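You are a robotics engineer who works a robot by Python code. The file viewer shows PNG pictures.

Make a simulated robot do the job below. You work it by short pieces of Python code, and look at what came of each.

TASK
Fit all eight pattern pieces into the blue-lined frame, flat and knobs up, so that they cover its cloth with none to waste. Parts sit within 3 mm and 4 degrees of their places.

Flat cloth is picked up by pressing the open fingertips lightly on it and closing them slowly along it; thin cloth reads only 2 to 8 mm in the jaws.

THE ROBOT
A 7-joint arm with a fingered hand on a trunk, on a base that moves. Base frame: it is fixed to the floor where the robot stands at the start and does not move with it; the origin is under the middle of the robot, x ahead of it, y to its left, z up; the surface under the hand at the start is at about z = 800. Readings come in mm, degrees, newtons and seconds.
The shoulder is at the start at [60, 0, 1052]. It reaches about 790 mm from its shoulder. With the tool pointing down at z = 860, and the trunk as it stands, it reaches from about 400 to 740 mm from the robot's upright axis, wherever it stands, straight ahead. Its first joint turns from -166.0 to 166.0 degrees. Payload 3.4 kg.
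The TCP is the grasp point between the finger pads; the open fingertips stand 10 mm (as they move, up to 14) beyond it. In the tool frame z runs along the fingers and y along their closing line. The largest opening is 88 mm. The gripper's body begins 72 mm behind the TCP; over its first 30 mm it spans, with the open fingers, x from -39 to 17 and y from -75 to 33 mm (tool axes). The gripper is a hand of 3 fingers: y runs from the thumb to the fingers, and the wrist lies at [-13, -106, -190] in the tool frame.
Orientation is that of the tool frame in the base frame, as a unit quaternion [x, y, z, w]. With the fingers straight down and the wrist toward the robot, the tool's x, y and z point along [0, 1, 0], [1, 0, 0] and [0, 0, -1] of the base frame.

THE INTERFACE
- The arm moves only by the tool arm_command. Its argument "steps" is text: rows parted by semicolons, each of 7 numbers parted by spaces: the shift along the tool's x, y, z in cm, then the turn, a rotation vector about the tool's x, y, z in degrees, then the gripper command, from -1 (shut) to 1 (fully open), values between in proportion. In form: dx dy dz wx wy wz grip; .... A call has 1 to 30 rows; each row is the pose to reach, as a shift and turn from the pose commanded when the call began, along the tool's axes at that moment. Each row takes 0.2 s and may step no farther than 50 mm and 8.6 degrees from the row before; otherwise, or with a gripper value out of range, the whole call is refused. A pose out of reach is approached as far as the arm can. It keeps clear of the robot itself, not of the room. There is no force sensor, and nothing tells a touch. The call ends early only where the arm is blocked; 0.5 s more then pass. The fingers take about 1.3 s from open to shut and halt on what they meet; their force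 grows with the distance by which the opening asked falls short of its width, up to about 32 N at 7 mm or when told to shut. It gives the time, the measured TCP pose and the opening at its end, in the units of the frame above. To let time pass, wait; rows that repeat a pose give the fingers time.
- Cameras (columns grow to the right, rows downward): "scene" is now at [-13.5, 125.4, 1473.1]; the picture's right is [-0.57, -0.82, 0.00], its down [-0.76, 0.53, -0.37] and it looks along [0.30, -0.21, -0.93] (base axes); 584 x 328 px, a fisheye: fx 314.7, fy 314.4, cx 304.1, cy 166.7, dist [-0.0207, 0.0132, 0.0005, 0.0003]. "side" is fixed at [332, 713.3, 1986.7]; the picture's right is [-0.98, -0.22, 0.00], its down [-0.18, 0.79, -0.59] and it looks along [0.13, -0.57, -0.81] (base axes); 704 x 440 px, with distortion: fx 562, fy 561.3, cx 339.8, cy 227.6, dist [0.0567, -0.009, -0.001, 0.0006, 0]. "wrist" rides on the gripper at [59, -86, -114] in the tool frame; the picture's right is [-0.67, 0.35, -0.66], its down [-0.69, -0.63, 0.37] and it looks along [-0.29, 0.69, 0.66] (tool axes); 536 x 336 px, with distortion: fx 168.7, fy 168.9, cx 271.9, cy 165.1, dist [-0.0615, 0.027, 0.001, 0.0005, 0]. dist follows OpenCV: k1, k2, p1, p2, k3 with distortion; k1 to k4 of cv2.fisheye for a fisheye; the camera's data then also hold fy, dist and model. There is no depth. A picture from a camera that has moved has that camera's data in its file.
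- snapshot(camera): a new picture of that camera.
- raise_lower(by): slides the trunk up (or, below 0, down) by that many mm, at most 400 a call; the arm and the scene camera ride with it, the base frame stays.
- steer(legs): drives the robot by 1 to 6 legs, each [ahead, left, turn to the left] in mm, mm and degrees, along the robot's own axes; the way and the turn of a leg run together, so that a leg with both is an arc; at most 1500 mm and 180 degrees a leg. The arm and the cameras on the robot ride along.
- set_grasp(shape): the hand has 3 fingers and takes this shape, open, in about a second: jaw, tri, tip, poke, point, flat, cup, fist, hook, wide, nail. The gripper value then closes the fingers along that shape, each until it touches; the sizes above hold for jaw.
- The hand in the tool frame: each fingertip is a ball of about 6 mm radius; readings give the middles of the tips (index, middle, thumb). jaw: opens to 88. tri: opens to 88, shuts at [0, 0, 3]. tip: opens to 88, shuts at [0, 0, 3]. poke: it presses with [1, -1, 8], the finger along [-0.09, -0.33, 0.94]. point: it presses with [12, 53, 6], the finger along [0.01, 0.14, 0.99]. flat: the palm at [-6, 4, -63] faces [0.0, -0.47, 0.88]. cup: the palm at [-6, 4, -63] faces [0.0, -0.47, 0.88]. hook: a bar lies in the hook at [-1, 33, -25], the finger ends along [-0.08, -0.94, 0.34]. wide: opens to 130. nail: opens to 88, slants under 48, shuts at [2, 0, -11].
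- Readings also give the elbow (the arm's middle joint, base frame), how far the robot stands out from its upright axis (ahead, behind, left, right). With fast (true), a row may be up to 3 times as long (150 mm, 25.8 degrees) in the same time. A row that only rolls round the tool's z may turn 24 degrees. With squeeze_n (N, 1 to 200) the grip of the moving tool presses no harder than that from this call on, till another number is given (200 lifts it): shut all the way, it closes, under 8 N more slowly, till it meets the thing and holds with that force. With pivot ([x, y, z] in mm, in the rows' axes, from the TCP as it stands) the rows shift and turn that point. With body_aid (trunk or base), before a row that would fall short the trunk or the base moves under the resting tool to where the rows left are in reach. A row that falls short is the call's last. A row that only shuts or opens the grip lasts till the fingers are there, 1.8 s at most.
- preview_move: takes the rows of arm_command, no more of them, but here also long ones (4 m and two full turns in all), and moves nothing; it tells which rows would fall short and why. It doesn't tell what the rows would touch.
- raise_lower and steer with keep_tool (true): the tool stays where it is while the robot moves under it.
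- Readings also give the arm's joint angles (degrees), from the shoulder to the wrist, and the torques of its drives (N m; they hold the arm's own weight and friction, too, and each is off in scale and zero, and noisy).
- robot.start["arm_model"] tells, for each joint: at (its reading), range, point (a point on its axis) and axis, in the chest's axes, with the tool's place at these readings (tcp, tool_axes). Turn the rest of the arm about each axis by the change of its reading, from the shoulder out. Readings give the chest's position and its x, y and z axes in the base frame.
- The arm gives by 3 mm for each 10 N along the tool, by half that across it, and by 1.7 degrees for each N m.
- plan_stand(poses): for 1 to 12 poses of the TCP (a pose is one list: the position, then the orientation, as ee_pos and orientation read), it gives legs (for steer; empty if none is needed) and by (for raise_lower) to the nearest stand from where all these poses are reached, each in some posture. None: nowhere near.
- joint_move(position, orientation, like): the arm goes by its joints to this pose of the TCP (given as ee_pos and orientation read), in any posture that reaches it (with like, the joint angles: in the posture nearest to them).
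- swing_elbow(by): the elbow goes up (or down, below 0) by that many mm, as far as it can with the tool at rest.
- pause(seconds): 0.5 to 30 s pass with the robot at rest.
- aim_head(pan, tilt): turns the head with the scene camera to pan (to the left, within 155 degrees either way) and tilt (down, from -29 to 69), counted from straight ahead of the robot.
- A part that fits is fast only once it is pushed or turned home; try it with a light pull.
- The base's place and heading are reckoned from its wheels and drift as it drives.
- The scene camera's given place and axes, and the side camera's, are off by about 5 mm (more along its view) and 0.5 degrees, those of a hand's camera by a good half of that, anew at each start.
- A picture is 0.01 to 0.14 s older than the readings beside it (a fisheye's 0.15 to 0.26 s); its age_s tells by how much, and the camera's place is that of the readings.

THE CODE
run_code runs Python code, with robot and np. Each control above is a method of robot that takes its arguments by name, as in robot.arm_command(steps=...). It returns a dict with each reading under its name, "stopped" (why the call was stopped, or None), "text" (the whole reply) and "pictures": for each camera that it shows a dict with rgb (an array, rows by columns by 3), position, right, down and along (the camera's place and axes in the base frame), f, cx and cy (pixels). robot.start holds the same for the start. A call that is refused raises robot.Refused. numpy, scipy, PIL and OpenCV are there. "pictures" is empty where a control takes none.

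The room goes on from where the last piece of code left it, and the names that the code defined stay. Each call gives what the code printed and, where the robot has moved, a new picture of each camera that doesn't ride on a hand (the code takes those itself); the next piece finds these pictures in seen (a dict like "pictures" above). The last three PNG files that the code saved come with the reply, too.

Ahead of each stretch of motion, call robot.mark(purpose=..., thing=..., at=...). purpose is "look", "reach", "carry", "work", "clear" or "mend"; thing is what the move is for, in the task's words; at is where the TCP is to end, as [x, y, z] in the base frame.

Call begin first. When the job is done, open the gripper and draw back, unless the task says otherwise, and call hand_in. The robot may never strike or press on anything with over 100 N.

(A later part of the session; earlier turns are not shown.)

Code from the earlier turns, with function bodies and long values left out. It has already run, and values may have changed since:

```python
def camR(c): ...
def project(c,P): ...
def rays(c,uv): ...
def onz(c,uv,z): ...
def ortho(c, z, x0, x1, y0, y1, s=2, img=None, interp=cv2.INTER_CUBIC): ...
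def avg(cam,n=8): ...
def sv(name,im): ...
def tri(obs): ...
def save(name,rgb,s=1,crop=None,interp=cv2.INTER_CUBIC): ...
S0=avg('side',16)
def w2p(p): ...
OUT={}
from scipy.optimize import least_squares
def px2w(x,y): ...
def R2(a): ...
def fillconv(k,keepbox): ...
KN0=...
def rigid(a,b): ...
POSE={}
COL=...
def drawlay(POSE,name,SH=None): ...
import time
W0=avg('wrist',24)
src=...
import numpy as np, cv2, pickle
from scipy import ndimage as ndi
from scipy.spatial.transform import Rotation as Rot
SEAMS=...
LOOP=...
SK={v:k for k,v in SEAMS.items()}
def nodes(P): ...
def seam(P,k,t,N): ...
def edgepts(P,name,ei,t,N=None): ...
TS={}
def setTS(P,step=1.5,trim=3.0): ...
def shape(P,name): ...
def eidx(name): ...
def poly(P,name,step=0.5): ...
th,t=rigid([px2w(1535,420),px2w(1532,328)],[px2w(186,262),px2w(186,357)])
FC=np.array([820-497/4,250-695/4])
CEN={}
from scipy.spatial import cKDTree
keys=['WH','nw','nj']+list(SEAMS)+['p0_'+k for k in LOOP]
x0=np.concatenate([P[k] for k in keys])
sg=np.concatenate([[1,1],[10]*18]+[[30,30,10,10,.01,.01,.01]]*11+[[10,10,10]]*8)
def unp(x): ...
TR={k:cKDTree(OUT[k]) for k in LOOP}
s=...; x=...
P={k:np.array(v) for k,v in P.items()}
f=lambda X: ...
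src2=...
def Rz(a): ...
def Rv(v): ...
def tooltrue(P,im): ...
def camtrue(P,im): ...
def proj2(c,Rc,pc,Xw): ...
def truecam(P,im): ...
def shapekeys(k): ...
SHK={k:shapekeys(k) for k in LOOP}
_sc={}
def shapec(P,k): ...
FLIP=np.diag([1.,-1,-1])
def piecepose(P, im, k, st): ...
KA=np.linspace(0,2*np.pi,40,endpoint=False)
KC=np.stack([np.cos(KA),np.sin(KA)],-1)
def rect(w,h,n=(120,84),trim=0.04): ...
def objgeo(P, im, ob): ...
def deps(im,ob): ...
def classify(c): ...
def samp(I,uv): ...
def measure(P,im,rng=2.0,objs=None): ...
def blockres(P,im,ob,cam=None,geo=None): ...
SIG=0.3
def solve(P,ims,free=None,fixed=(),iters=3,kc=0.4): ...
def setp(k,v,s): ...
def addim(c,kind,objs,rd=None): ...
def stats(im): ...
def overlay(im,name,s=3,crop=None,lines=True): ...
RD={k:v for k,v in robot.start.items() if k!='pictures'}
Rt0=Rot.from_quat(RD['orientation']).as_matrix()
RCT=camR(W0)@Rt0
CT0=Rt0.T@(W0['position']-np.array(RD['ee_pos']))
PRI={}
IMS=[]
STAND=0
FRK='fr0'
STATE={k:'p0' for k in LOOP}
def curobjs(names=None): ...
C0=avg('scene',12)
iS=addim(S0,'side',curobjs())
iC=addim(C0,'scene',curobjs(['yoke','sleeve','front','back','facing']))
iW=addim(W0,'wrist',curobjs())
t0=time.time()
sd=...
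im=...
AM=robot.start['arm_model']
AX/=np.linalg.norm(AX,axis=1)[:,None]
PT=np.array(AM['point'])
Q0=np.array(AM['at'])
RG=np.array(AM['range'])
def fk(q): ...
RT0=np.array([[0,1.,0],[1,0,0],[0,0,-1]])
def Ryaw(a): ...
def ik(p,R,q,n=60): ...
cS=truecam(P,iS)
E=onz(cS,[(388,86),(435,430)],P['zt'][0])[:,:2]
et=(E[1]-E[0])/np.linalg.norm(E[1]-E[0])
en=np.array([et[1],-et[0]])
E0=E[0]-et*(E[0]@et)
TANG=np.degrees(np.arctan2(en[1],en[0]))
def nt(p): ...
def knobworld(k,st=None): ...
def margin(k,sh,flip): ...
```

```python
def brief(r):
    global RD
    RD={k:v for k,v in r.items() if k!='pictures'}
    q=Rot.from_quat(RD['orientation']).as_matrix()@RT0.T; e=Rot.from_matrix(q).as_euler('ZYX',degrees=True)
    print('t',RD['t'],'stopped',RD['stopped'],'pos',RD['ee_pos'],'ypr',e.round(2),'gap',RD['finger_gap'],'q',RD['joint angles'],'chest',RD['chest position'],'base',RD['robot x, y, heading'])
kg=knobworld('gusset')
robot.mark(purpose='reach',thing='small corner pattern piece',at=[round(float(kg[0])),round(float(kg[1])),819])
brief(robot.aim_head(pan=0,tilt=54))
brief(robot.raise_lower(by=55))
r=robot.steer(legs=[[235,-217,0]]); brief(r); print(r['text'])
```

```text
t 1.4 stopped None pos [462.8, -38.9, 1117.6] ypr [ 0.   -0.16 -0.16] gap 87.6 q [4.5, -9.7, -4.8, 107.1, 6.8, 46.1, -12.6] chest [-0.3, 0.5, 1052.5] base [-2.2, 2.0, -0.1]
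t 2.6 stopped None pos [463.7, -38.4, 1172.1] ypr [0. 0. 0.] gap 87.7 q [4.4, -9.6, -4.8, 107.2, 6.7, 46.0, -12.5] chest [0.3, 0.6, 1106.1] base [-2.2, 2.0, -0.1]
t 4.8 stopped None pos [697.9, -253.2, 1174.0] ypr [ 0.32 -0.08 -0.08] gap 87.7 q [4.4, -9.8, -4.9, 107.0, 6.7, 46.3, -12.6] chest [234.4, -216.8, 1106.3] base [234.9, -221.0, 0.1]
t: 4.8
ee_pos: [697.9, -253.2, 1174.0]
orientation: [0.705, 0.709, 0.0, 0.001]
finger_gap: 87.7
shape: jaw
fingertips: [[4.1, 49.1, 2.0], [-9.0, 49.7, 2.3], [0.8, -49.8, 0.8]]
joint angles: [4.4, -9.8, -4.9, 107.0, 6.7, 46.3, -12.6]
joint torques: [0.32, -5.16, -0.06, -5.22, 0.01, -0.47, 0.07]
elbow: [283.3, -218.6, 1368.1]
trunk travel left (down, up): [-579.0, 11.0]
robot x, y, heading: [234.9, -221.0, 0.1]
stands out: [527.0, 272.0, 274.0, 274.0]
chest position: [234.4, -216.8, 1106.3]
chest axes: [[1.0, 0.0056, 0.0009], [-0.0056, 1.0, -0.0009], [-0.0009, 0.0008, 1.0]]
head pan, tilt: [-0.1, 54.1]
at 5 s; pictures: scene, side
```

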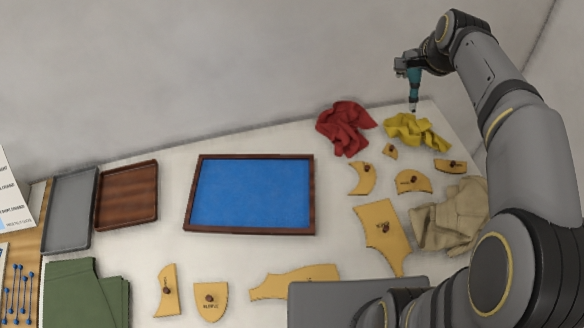

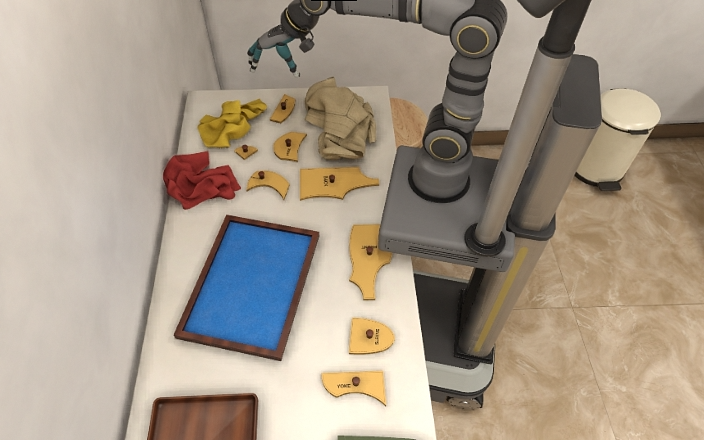

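```python
STAND=1; setp('st1',[0,0,0],[8,8,.8])
i1=addim(avg('side',10),'side',curobjs()); i2=addim(avg('scene',10),'scene',curobjs()); i3=addim(avg('wrist',20),'wrist',curobjs())
PRI['im%d'%i2['id']]=(np.zeros(6),np.array([1.5,1.5,1.5,.3,.3,.3]))
for rng,kc in((5,3),(3,1.5),(2,1)):
    for im in (i1,i2,i3): measure(P,im,rng)
    solve(P,[i2,i3],free=['st1','im%d'%i2['id'],'im%d'%i3['id']],kc=kc)
def full(n=2,ims=None,fixed=(),show=None):
    ims=ims or IMS
    for i in range(n):
        for im in ims: measure(P,im,1.5)
        sd=solve(P,ims,kc=0.4,iters=2,fixed=fixed)
    for k in show or ['zt','th','fd','WH','gap','knob','he','side','bias_wrist','bias_side',FRK,'st%d'%STAND]:
        if k in sd: print(k,P[k],sd[k])
    return sd
sd=full(3)
for im in (i1,i2,i3): print(stats(im),P['im%d'%im['id']])
overlay(i3,'b.png',3); overlay(i2,'c.png',4,(140,120,500,328))
print({k:knobworld(k) for k in LOOP})
```

```text
zt [793.93] [2.26]
th [6.61] [0.19]
fd [15.68 18.6  10.67] [0.2  0.22 0.15]
WH [320.53 220.09] [1.21 0.84]
gap [-0.15 -0.3 ] [0.2  0.14]
knob [ 6.25  8.38 17.39] [0.17 0.13 0.52]
he [-0.12 -1.31 -0.24  0.08 -0.18 -0.07] [1.54 1.54 1.63 0.08 0.07 0.16]
side [-0.61 -2.31 -0.88 -0.13  0.01 -0.12] [2.22 1.71 3.97 0.03 0.1  0.13]
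bias_wrist [ 0.01 -0.32] [0.04 0.05]
bias_side [ 0.01 -0.16] [0.04 0.05]
fr0 [693.04  81.57 -90.18] [2.19 1.92 0.16]
st1 [-0.31 -1.15 -0.12] [1.31 1.24 0.1 ]
{'fo.None': (408, -0.03, 0.11), 'fi.None': (408, 0.02, 0.09), 'pc.back': (400, 0.04, 0.18), 'kn.back': (40, 0.09, 0.14), 'pc.front': (307, -0.04, 0.25), 'kn.front': (38, -0.03, 0.15), 'pc.sleeve': (209, -0.03, 0.15), 'kn.sleeve': (40, -0.02, 0.12), 'pc.gusset': (99, -0.04, 0.09), 'kn.gusset': (19, 0.01, 0.02), 'pc.yoke': (247, 0.02, 0.17), 'kn.yoke': (40, -0.11, 0.16), 'pc.facing': (221, -0.02, 0.14), 'kn.facing': (25, 0.08, 0.11), 'pc.hood': (218, -0.01, 0.08), 'kn.hood': (40, 0.01, 0.05), 'pc.cuff': (193, -0.0, 0.1), 'kn.cuff': (34, -0.04, 0.13)} [0. 0. 0. 0. 0. 0.]
{'fo.None': (408, -0.03, 0.18), 'fi.None': (407, 0.03, 0.12), 'pc.back': (354, -0.04, 0.17), 'kn.back': (40, 0.08, 0.17), 'pc.front': (247, 0.01, 0.15), 'pc.sleeve': (202, 0.01, 0.13), 'kn.sleeve': (40, -0.08, 0.23), 'pc.gusset': (107, 0.09, 0.17), 'kn.gusset': (21, 0.23, 0.34), 'pc.yoke': (248, -0.07, 0.15), 'kn.yoke': (27, -0.01, 0.19), 'pc.facing': (232, 0.03, 0.13), 'kn.facing': (29, 0.14, 0.22), 'pc.hood': (217, 0.04, 0.14), 'kn.hood': (40, 0.26, 0.38), 'pc.cuff': (194, 0.06, 0.15), 'kn.cuff': (23, 0.13, 0.2)} [ 2.24 -0.83 -0.83  0.18  0.1  -0.01]
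{'fo.None': (117, -0.01, 0.05), 'fi.None': (166, -0.09, 0.15), 'pc.back': (232, -0.02, 0.22), 'kn.back': (40, -0.11, 0.18), 'pc.gusset': (100, 0.1, 0.14), 'kn.gusset': (26, 0.05, 0.34), 'pc.facing': (232, -0.01, 0.11), 'kn.facing': (40, 0.1, 0.28), 'pc.hood': (197, -0.05, 0.13), 'kn.hood': (40, 0.18, 0.27), 'pc.cuff': (122, -0.05, 0.1), 'kn.cuff': (23, 0.22, 0.33)} [-0.16  0.06 -0.36 -0.09 -0.02  0.  ]
{'back': array([ 576.07, -276.91,  800.54]), 'front': array([429.65, -65.38, 800.54]), 'sleeve': array([387.12, 157.46, 800.54]), 'gusset': array([ 845.79, -334.58,  800.54]), 'yoke': array([395.04, 272.83, 800.54]), 'facing': array([ 769.31, -246.97,  800.54]), 'hood': array([ 730.44, -383.21,  800.54]), 'cuff': array([ 787.44, -530.67,  800.54])}
at 5 s; pictures: b.png, c.png
```

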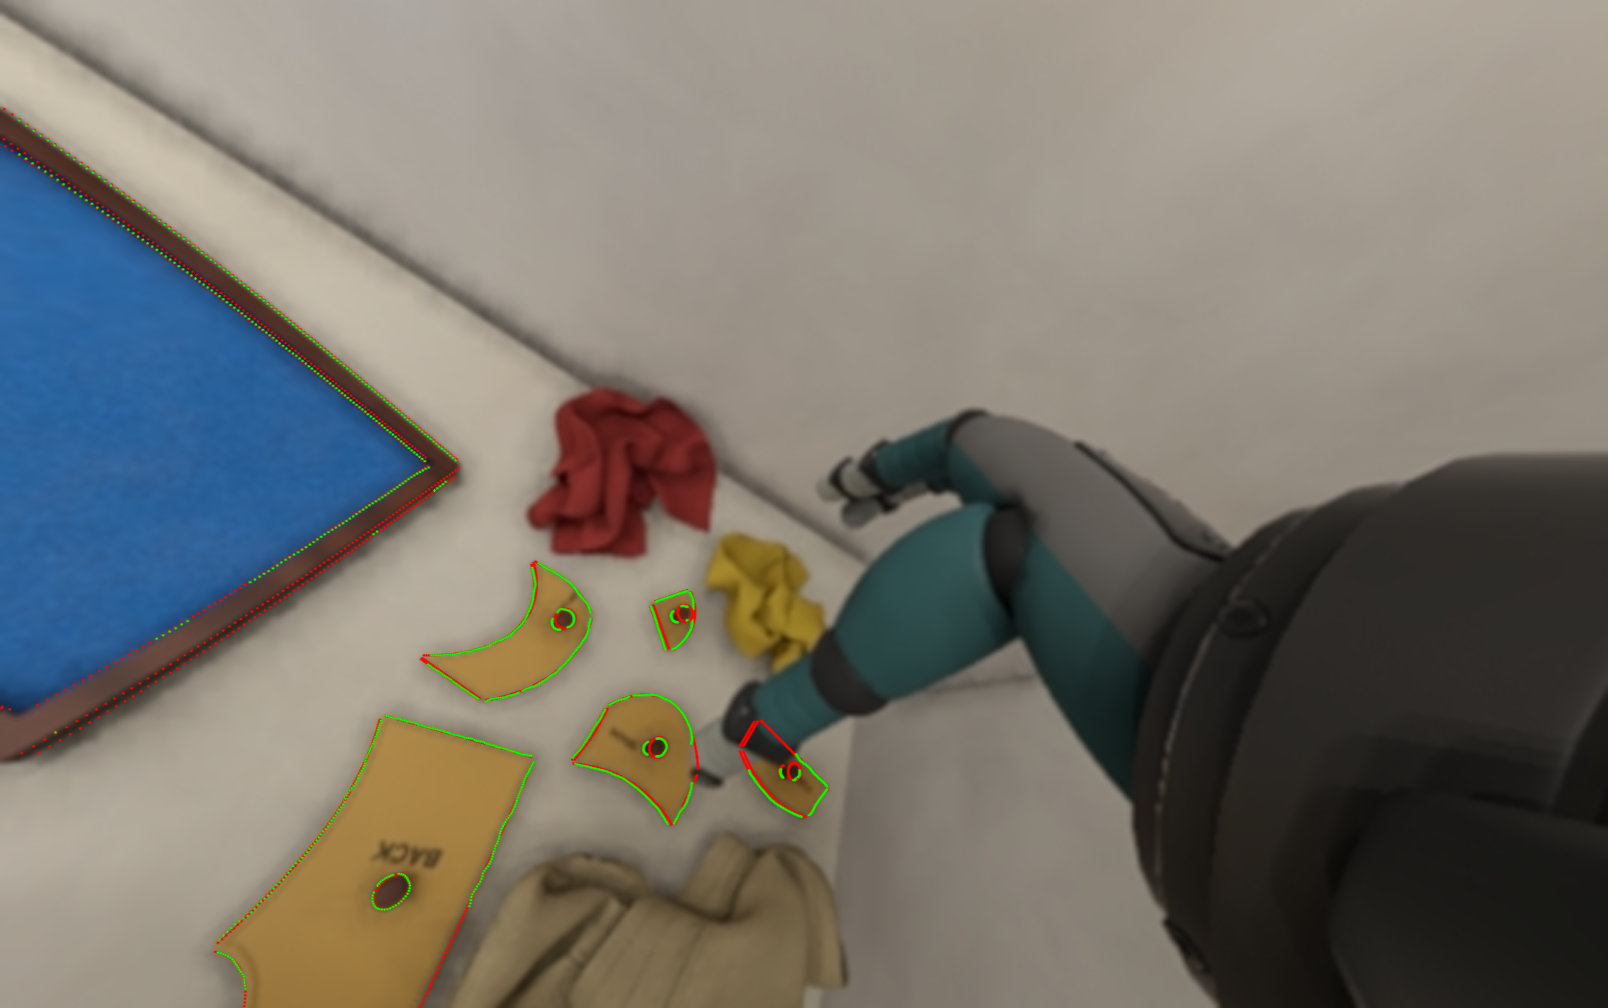

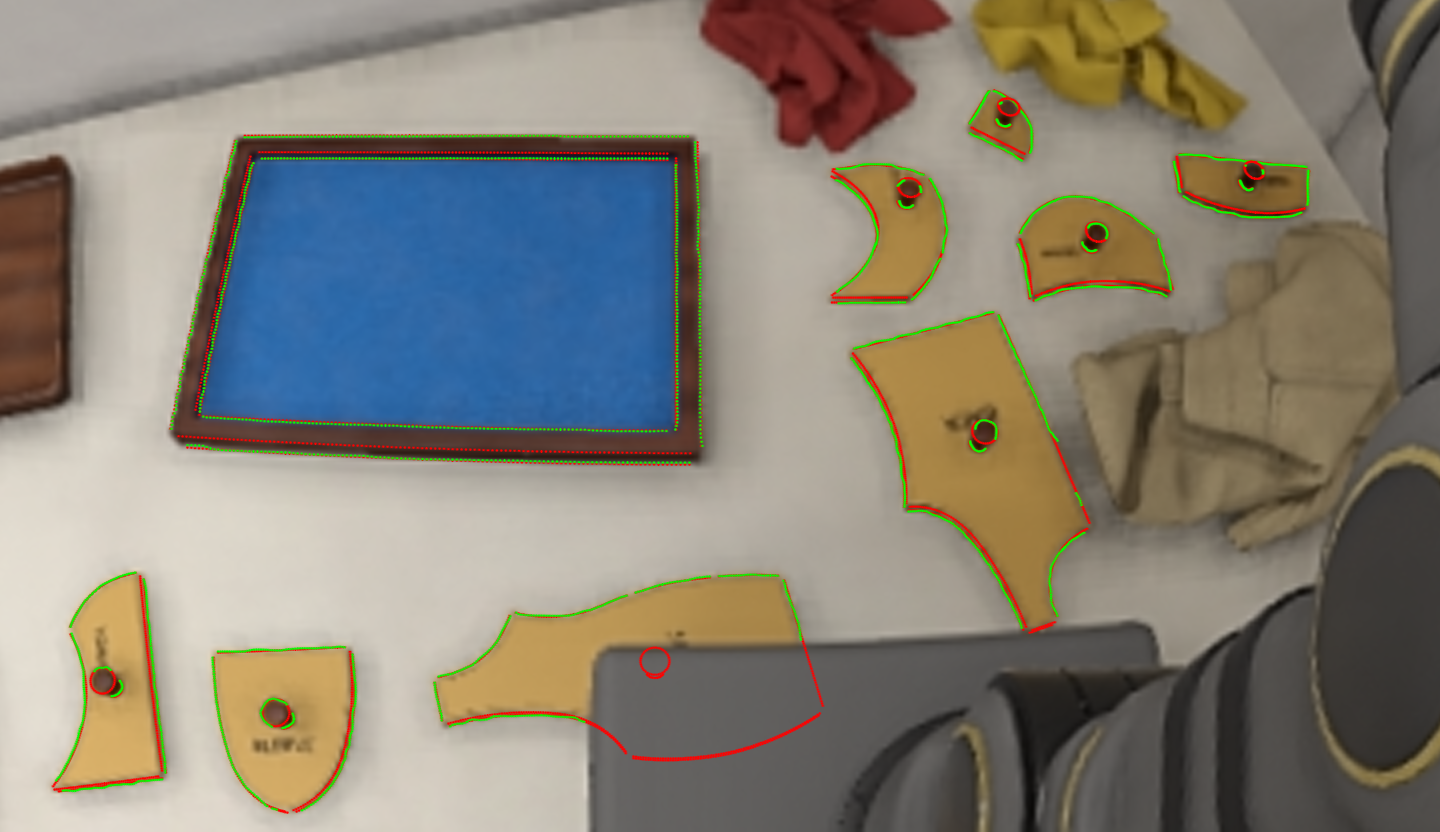

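```python
CMD=[Ryaw(0.25),np.array(RD['ee_pos'],float)]; GRIP=1.0
def yawof(R): M=R@RT0.T; return np.degrees(np.arctan2(M[1,0],M[0,0]))
def ypr(R): return Rot.from_matrix(R@RT0.T).as_euler('ZYX',degrees=True)
def gop(mm): return mm/44-1
def rounded(pts,rad):
    pts=[np.array(p,float) for p in pts]; out=[pts[0]]
    for i in range(1,len(pts)-1):
        a,b,c=pts[i-1:i+2]; la=np.linalg.norm(b-a); lc=np.linalg.norm(c-b)
        ra=min(rad,la*(0.75 if i==1 else 0.5)); rc=min(rad,lc*(0.75 if i==len(pts)-2 else 0.5))
        A=b+(a-b)*ra/la; C=b+(c-b)*rc/lc; out+=list(np.linspace(out[-1],A,30)[1:])
        t=np.linspace(0,1,40)[1:,None]; out+=list((1-t)**2*A+2*t*(1-t)*b+t*t*C)
    out+=list(np.linspace(out[-1],pts[-1],30)[1:]); return np.array(out)
def plan(pts,Rend,yawturn=None,grip=None,vmax=44,wmax=7.8,rad=60,turn=(0,1),gspan=(0,0.8),nmin=2,ease=0.3):
    R0,p0=CMD; path=rounded([p0]+list(pts),rad); s=np.r_[0,np.cumsum(np.linalg.norm(np.diff(path,axis=0),axis=1))]; L=s[-1]
    dy=(yawof(Rend)-yawof(R0)+180)%360-180
    if yawturn is not None: dy+=360*round((yawturn-dy)/360)
    rest=Rot.from_matrix((Rz(dy)@R0).T@Rend).as_rotvec(degrees=True)
    g1=GRIP if grip is None else grip
    def prof(u,e):
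        x=np.linspace(0,1,400); v=np.minimum(1,np.minimum(x,1-x)/e+0.02); c=np.cumsum(v); c=(c-c[0])/(c[-1]-c[0]); return np.interp(u,x,c)
    for N in range(nmin,61):
        u=np.arange(N+1)/N; f=prof(u,min(ease,4/N)); X=np.stack([np.interp(f*L,s,path[:,j]) for j in range(3)],-1)
        h=prof(np.clip((u-turn[0])/(turn[1]-turn[0]),0,1),min(0.3,2/N))
        if np.linalg.norm(np.diff(X,axis=0),axis=1).max()<=vmax and np.diff(h).max()*np.hypot(dy,np.linalg.norm(rest))<=wmax: break
    gg=GRIP+(g1-GRIP)*np.clip((u-gspan[0])/(gspan[1]-gspan[0]),0,1)
    return [(Rz(dy*h[i])@R0@Rv(rest*h[i]),X[i],gg[i]) for i in range(1,N+1)]
def rows(seq):
    R0,p0=CMD
    return '; '.join(' '.join('%.4f'%v for v in np.r_[R0.T@(p-p0)/10,Rot.from_matrix(R0.T@R).as_rotvec(degrees=True),g]) for R,p,g in seq)
def run(seq,**kw):
    global CMD,GRIP
    assert len(seq)<=30,len(seq)
    r=robot.arm_command(steps=rows(seq),**kw); CMD=[seq[-1][0],np.array(seq[-1][1])]; GRIP=seq[-1][2]; brief(r)
    print('   meas-cmd',np.array(RD['ee_pos'])-CMD[1],Rot.from_matrix(Rot.from_quat(RD['orientation']).as_matrix()@CMD[0].T).as_rotvec(degrees=True),'tips',RD['fingertips'])
    if r['stopped'] or 'short' in r['text']: print(r['text'])
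    return r
def prev(seq): print(len(seq),robot.preview_move(steps=rows(seq))['text'])
def w2r(R,p):
    s=P['st%d'%STAND]; c=np.r_[RD['robot x, y, heading'][:2],0]; S=Rz(s[2]); return S.T@R,S.T@(p-c-np.r_[s[:2],0])+c
R,p=w2r(Ryaw(-42),knobworld('gusset')+[0,0,55])
seq=plan([p+[-10,5,70],p],R,grip=gop(38),turn=(0,0.85)); prev(seq)
for a,b,g in seq: print(b,round(yawof(a),1),round(g,2))
```

```text
12 every row is in reach
fingertips at the last pose, as now bent (base frame): [[888.0, -362.0, 853.0], [879.0, -373.0, 852.0], [811.0, -300.0, 854.0]]
[ 701.17 -254.94 1168.14] -1.3 0.88
[ 710.   -259.66 1152.29] -5.6 0.76
[ 724.39 -267.35 1126.46] -10.5 0.64
[ 743.69 -277.65 1091.82] -15.5 0.53
[ 763.72 -288.35 1055.87] -20.4 0.41
[ 783.75 -299.04 1019.92] -25.3 0.29
[ 803.78 -309.74  983.97] -30.2 0.17
[ 822.52 -319.73  947.16] -35.1 0.05
[ 836.09 -326.88  909.42] -39.7 -0.07
[ 842.72 -330.31  880.18] -41.8 -0.14
[ 845.41 -331.66  862.04] -41.9 -0.14
[ 846.34 -332.13  855.54] -41.9 -0.14
at 5 s; pictures: scene, side
```

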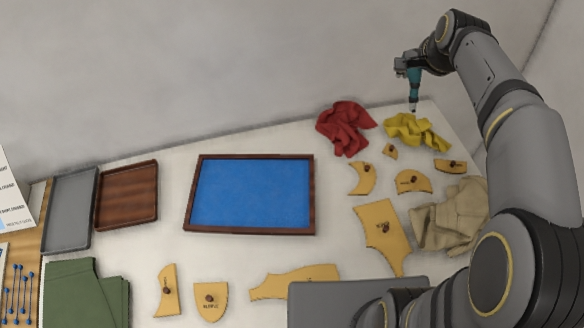

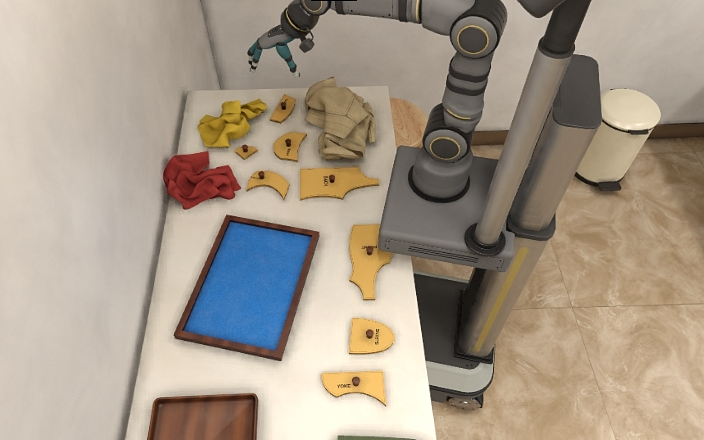

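```python
run(seq)
def look(n=20,objs=None,free=(),rngs=((6,3),(3,1.5),(1.5,.5))):
    im=addim(avg('wrist',n),'wrist',objs or curobjs()); k='im%d'%im['id']; pr=PRI[k]
    for rng,kc in rngs:
        measure(P,im,rng); solve(P,[im],free=[k]+list(free),kc=kc)
    print('img',im['id'],'corr',P[k],stats(im)); return im
im=look()
overlay(im,'a.png',3); save('b.png',im['rgb'],6,(150,130,400,300))
```

```text
t 7.8 stopped None pos [846.6, -331.3, 856.8] ypr [-41.74   0.06   0.15] gap 37.8 q [-7.8, 53.3, -20.6, 84.1, -24.8, 17.0, 63.6] chest [235.5, -215.8, 1105.6] base [234.7, -220.9, 0.1]
   meas-cmd [0.26 0.83 1.26] [ 0.15 -0.06  0.14] tips [[4.7, 25.0, 3.0], [-9.1, 25.1, 3.1], [0.5, -26.3, 1.8]]
img 6 corr [ 3.56 -0.34 -0.52 -0.06 -0.1   0.23] {'pc.gusset': (66, 0.01, 0.11), 'kn.gusset': (17, -0.86, 1.28), 'pc.facing': (6, -0.77, 1.14), 'pc.hood': (162, 0.17, 0.29), 'kn.hood': (40, 0.18, 0.48), 'pc.cuff': (118, 0.28, 0.42), 'kn.cuff': (36, 0.31, 0.47)}
at 8 s; pictures: scene, side, a.png, b.png
```

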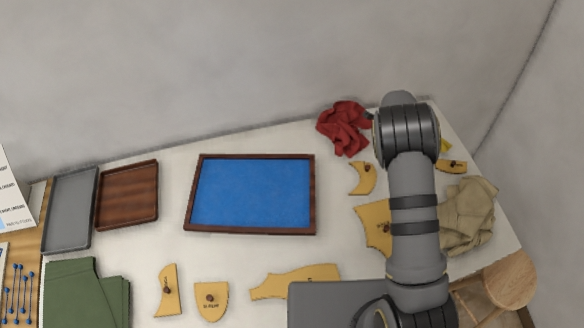

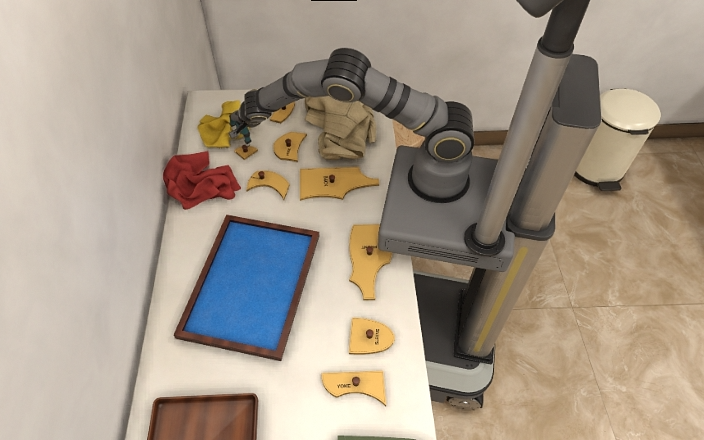

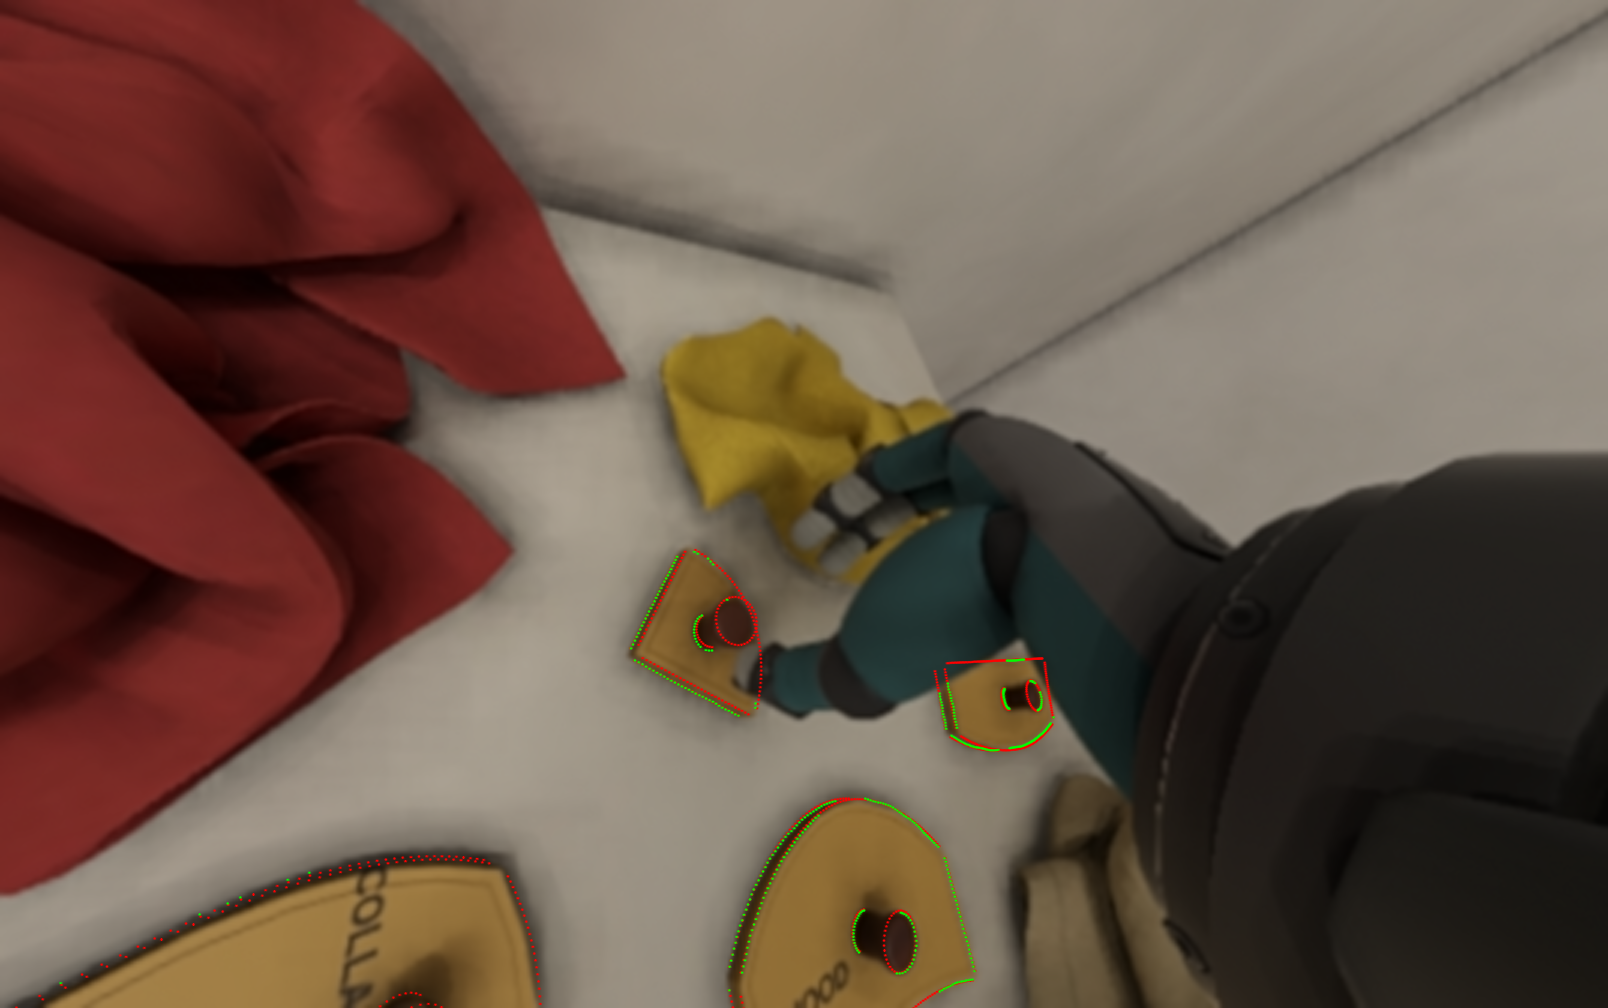

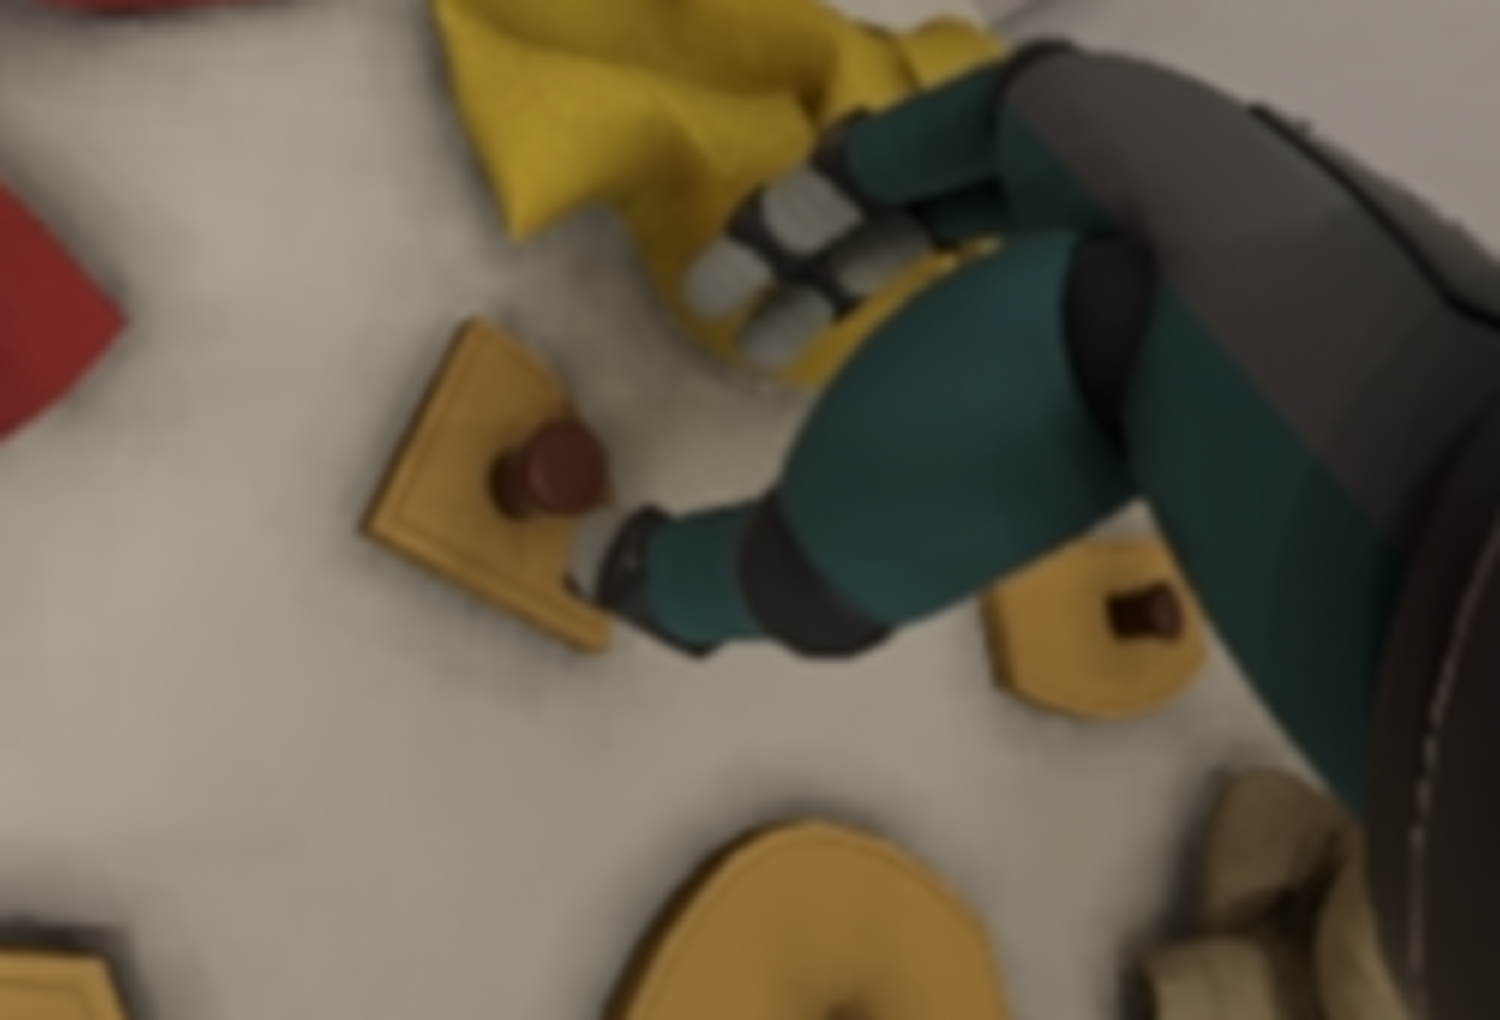

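```python
def classify(c):
    R,G,B=[np.maximum(c[...,i],1) for i in range(3)]
    return dict(y=(B/R<0.56)&(G/R>0.64)&(G/R<0.92)&(R>65), w=(B/R<0.64)&(G/R>0.58)&(G/R<0.95)&(R>22),
      t=(B/R>0.70)&(B/R<1.03)&(G/R>0.86)&(G/R<1.01)&(R>70), b=(B/R>1.6)&(B>45)&(G/B<0.82), br=(G/R<0.74)&(R<170)&(B/G>0.55)|((R<60)&(G<R*1.1)))
sd=full(4)
for i in IMS: print(i['id'],i['kind'],P['im%d'%i['id']])
print(stats(im)); overlay(im,'a.png',4,(0,150,400,336))
def intool(im,X): R,p=tooltrue(P,im); return R.T@(X-p)
print('knob base in tool',intool(im,knobworld('gusset')))
# fingertip check
Rc,pc=camtrue(P,im); R,p=tooltrue(P,im); T=np.array(RD['fingertips'])@R.T+p; uv=proj2(im['c'],Rc,pc,T); print(uv)
I=cv2.resize(im['rgb'],None,fx=10,fy=10,interpolation=cv2.INTER_CUBIC).clip(0,255).astype(np.uint8)
for t,q in zip(T,uv):
    d=(t-pc)/np.linalg.norm(t-pc); a=np.cross(d,[0,0,1]); a/=np.linalg.norm(a); b=np.cross(d,a)
    C=proj2(im['c'],Rc,pc,t+6*(KC[:,:1]*a+KC[:,1:]*b)); cv2.polylines(I,[((C+.5)*10).astype(np.int32)],True,(255,0,0),1)
sv('b.png',I[1400:2500,2000:3300]*1.5)
```

```text
zt [795.18] [1.73]
th [6.54] [0.13]
fd [15.66 18.47 10.65] [0.18 0.19 0.15]
WH [319.55 219.32] [0.56 0.41]
gap [ 0.24 -0.27] [0.14 0.13]
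knob [ 6.22  8.36 17.12] [0.15 0.11 0.32]
he [ 2.35 -2.08 -0.07  0.07 -0.15 -0.13] [0.88 0.93 1.62 0.07 0.06 0.13]
side [-0.65 -0.45  0.63 -0.13  0.03 -0.16] [2.11 1.44 2.42 0.03 0.08 0.11]
bias_wrist [ 0.05 -0.31] [0.03 0.05]
bias_side [ 0.05 -0.16] [0.03 0.04]
fr0 [691.35  84.21 -90.15] [1.15 1.24 0.13]
st1 [-0.39 -1.42 -0.03] [0.91 1.08 0.09]
0 side [0. 0. 0. 0. 0. 0.]
1 scene [-0.  0.  0. -0.  0.  0.]
2 wrist [ 0.17 -0.09  0.43  0.05  0.04 -0.01]
3 side [0. 0. 0. 0. 0. 0.]
4 scene [ 2.95 -0.12 -1.09  0.22  0.1  -0.1 ]
5 wrist [-0.46  0.03 -0.59 -0.07  0.01 -0.09]
6 wrist [ 0.25 -0.03  0.16 -0.03 -0.03  0.11]
{'pc.gusset': (80, 0.01, 0.09), 'kn.gusset': (19, -0.12, 0.17), 'pc.facing': (27, -0.02, 0.12), 'pc.hood': (170, 0.06, 0.13), 'kn.hood': (40, 0.12, 0.24), 'pc.cuff': (132, 0.17, 0.26), 'kn.cuff': (40, 0.23, 0.34)}
knob base in tool [ 0.57 -4.12 52.98]
[[272.18 175.56]
 [280.97 184.38]
 [254.68 220.81]]
at 8 s; pictures: a.png, b.png
```

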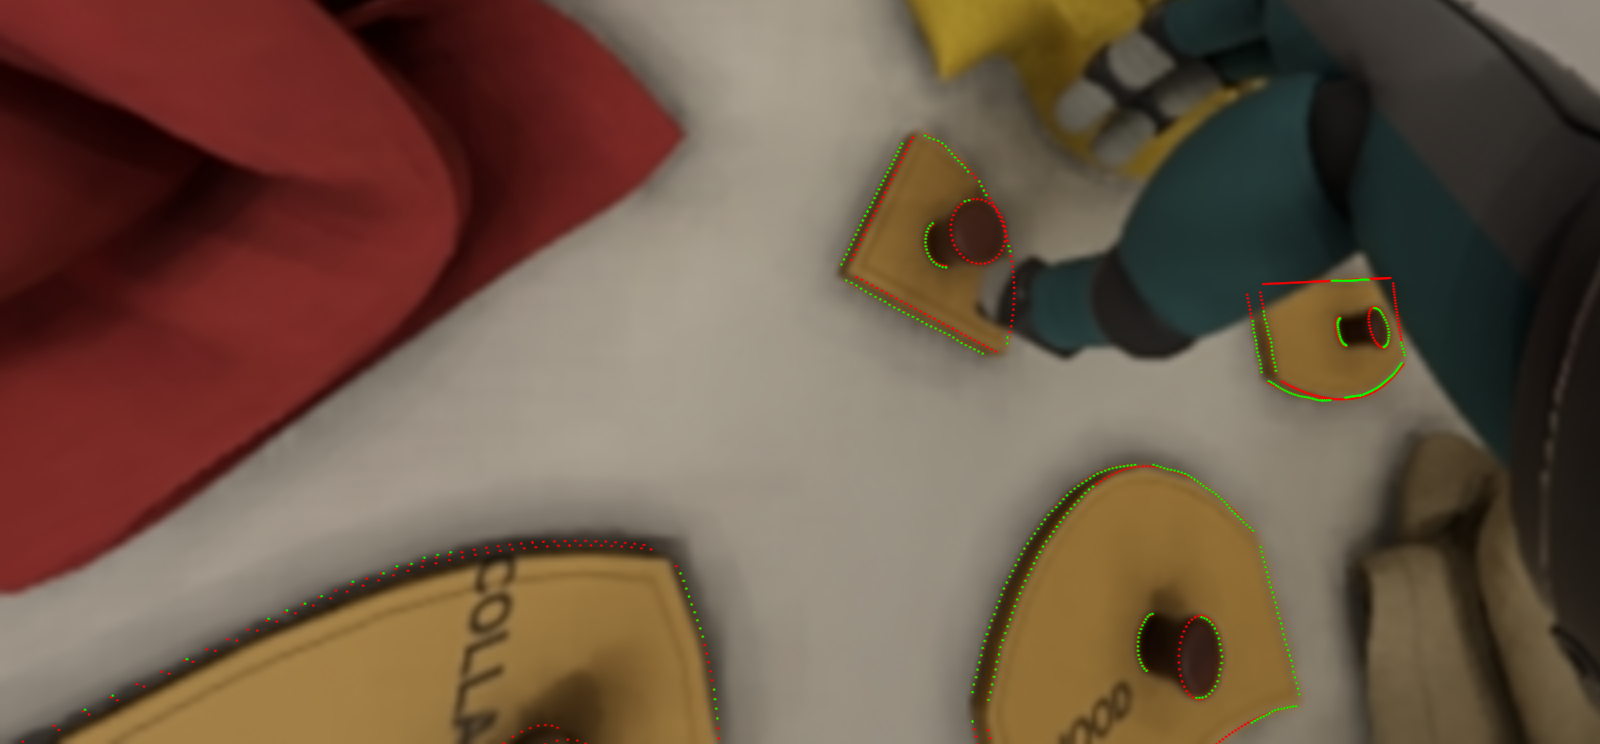

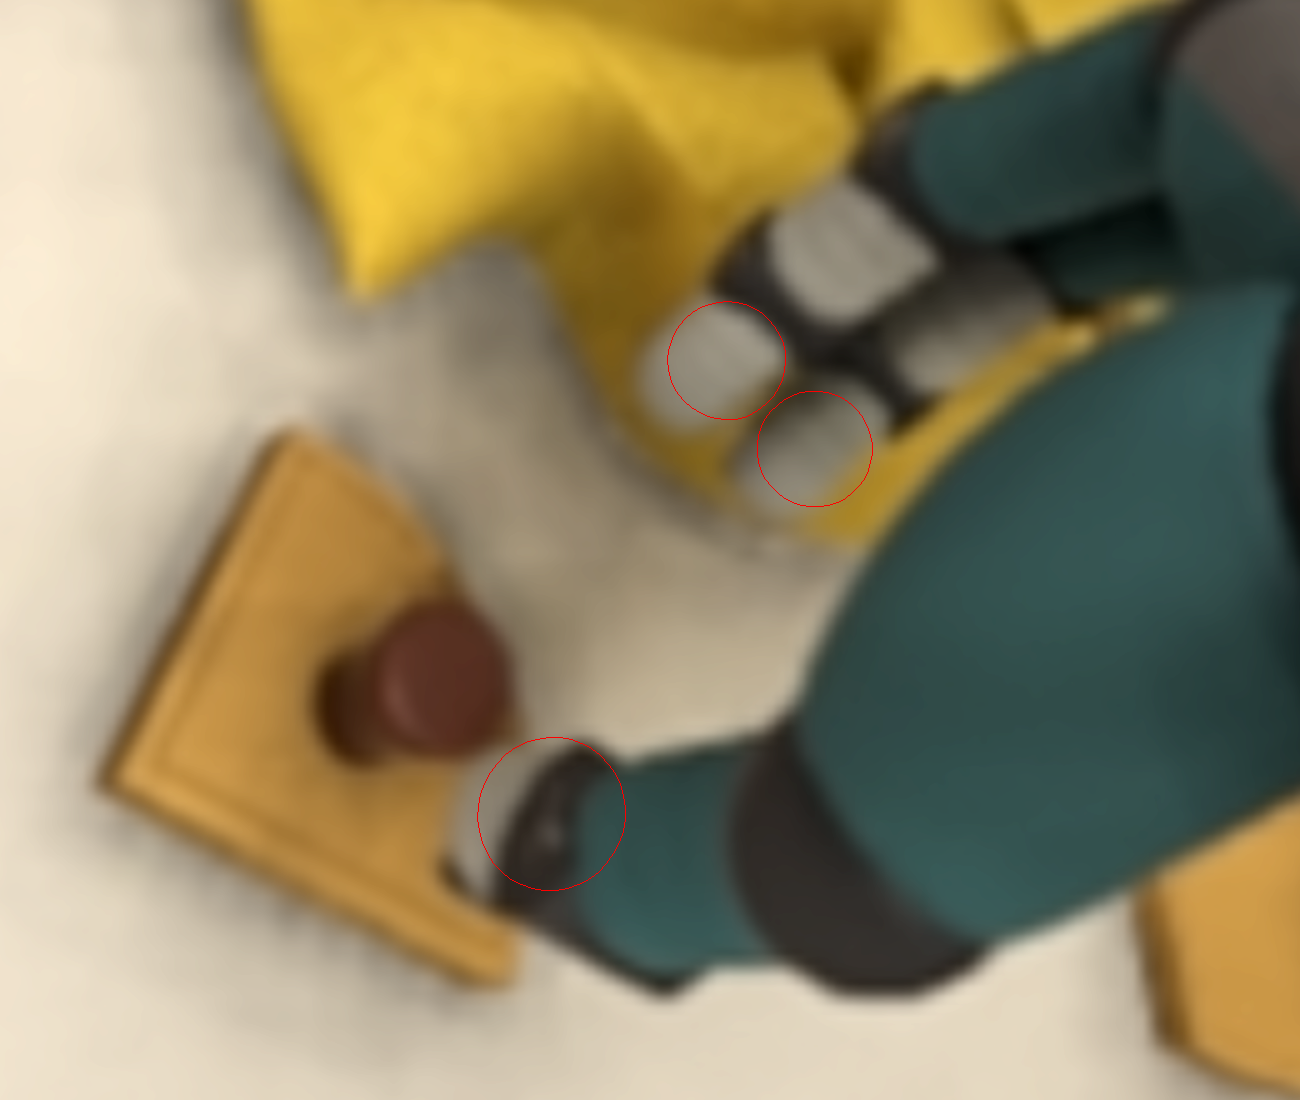

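```python
def rel(im,Rd,pd):
    # commanded pose that should bring the true tool from its pose in picture im to (Rd,pd)
    R,p=tooltrue(P,im); Rc,pc=im['cmd']; S=Rz(P['st%d'%STAND][2])
    return S.T@(Rd@R.T)@S@Rc, pc+S.T@(pd-p)
im['cmd']=list(CMD)
_addim=addim
def addim(c,kind,objs,rd=None):
    i=_addim(c,kind,objs,rd); i['cmd']=[CMD[0].copy(),CMD[1].copy()]; return i
GOFF=np.array([-2,0,15.5])
def graspseq(im,k):
    R,p=tooltrue(P,im); Rd=Ryaw(yawof(R)); pd=knobworld(k)-Rd@GOFF; Rc,pc=rel(im,Rd,pd)
    return plan([pc+[0,0,18],pc],Rc,vmax=14,rad=12,turn=(0,0.7))
seq=graspseq(im,'gusset'); print([s[1] for s in seq]); run(seq)
im=look(); sd=full(2)
print('knob base in tool',intool(im,knobworld('gusset')))
overlay(im,'a.png',3); save('b.png',im['rgb']*1.4,10,(200,140,330,250))
```

```text
[array([ 845.96, -330.73,  849.84]), array([ 845.26, -328.19,  836.94]), array([ 845.03, -327.35,  823.83]), array([ 845.03, -327.35,  818.06])]
t 9.0 stopped None pos [846.6, -328.7, 817.3] ypr [-41.74   0.06   0.15] gap 37.8 q [-9.7, 59.7, -22.7, 82.2, -24.1, 13.6, 66.9] chest [235.5, -215.7, 1105.6] base [234.7, -220.9, 0.1]
   meas-cmd [ 1.57 -1.35 -0.76] [ 0.28 -0.12  0.14] tips [[4.7, 25.0, 3.0], [-9.1, 25.1, 3.1], [0.5, -26.3, 1.8]]
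img 7 corr [-0.75  2.21 -0.61  0.12 -0.05  0.01] {'pc.gusset': (74, 0.04, 0.11), 'kn.gusset': (12, 0.06, 0.22), 'pc.facing': (7, -0.18, 0.26), 'pc.hood': (153, 0.03, 0.32), 'kn.hood': (34, 0.01, 0.43), 'pc.cuff': (74, 0.14, 0.3)}
zt [795.51] [1.69]
th [6.84] [0.1]
fd [15.65 18.58 10.7 ] [0.18 0.19 0.14]
WH [319.21 219.06] [0.47 0.35]
gap [ 0.32 -0.28] [0.13 0.13]
knob [ 6.3   8.3  17.12] [0.14 0.11 0.24]
he [ 1.39 -2.84  0.    0.07 -0.15 -0.06] [0.82 0.9  1.62 0.06 0.05 0.13]
side [-0.44 -1.12  2.26 -0.12  0.07 -0.12] [2.1  1.41 2.19 0.03 0.08 0.11]
bias_wrist [ 0.04 -0.32] [0.03 0.05]
bias_side [ 0.04 -0.17] [0.02 0.04]
fr0 [690.29  82.82 -90.2 ] [1.08 1.19 0.13]
st1 [-1.08 -1.44 -0.02] [0.86 1.06 0.09]
knob base in tool [-2.76 -2.09 13.77]
at 9 s; pictures: scene, side, a.png, b.png
```

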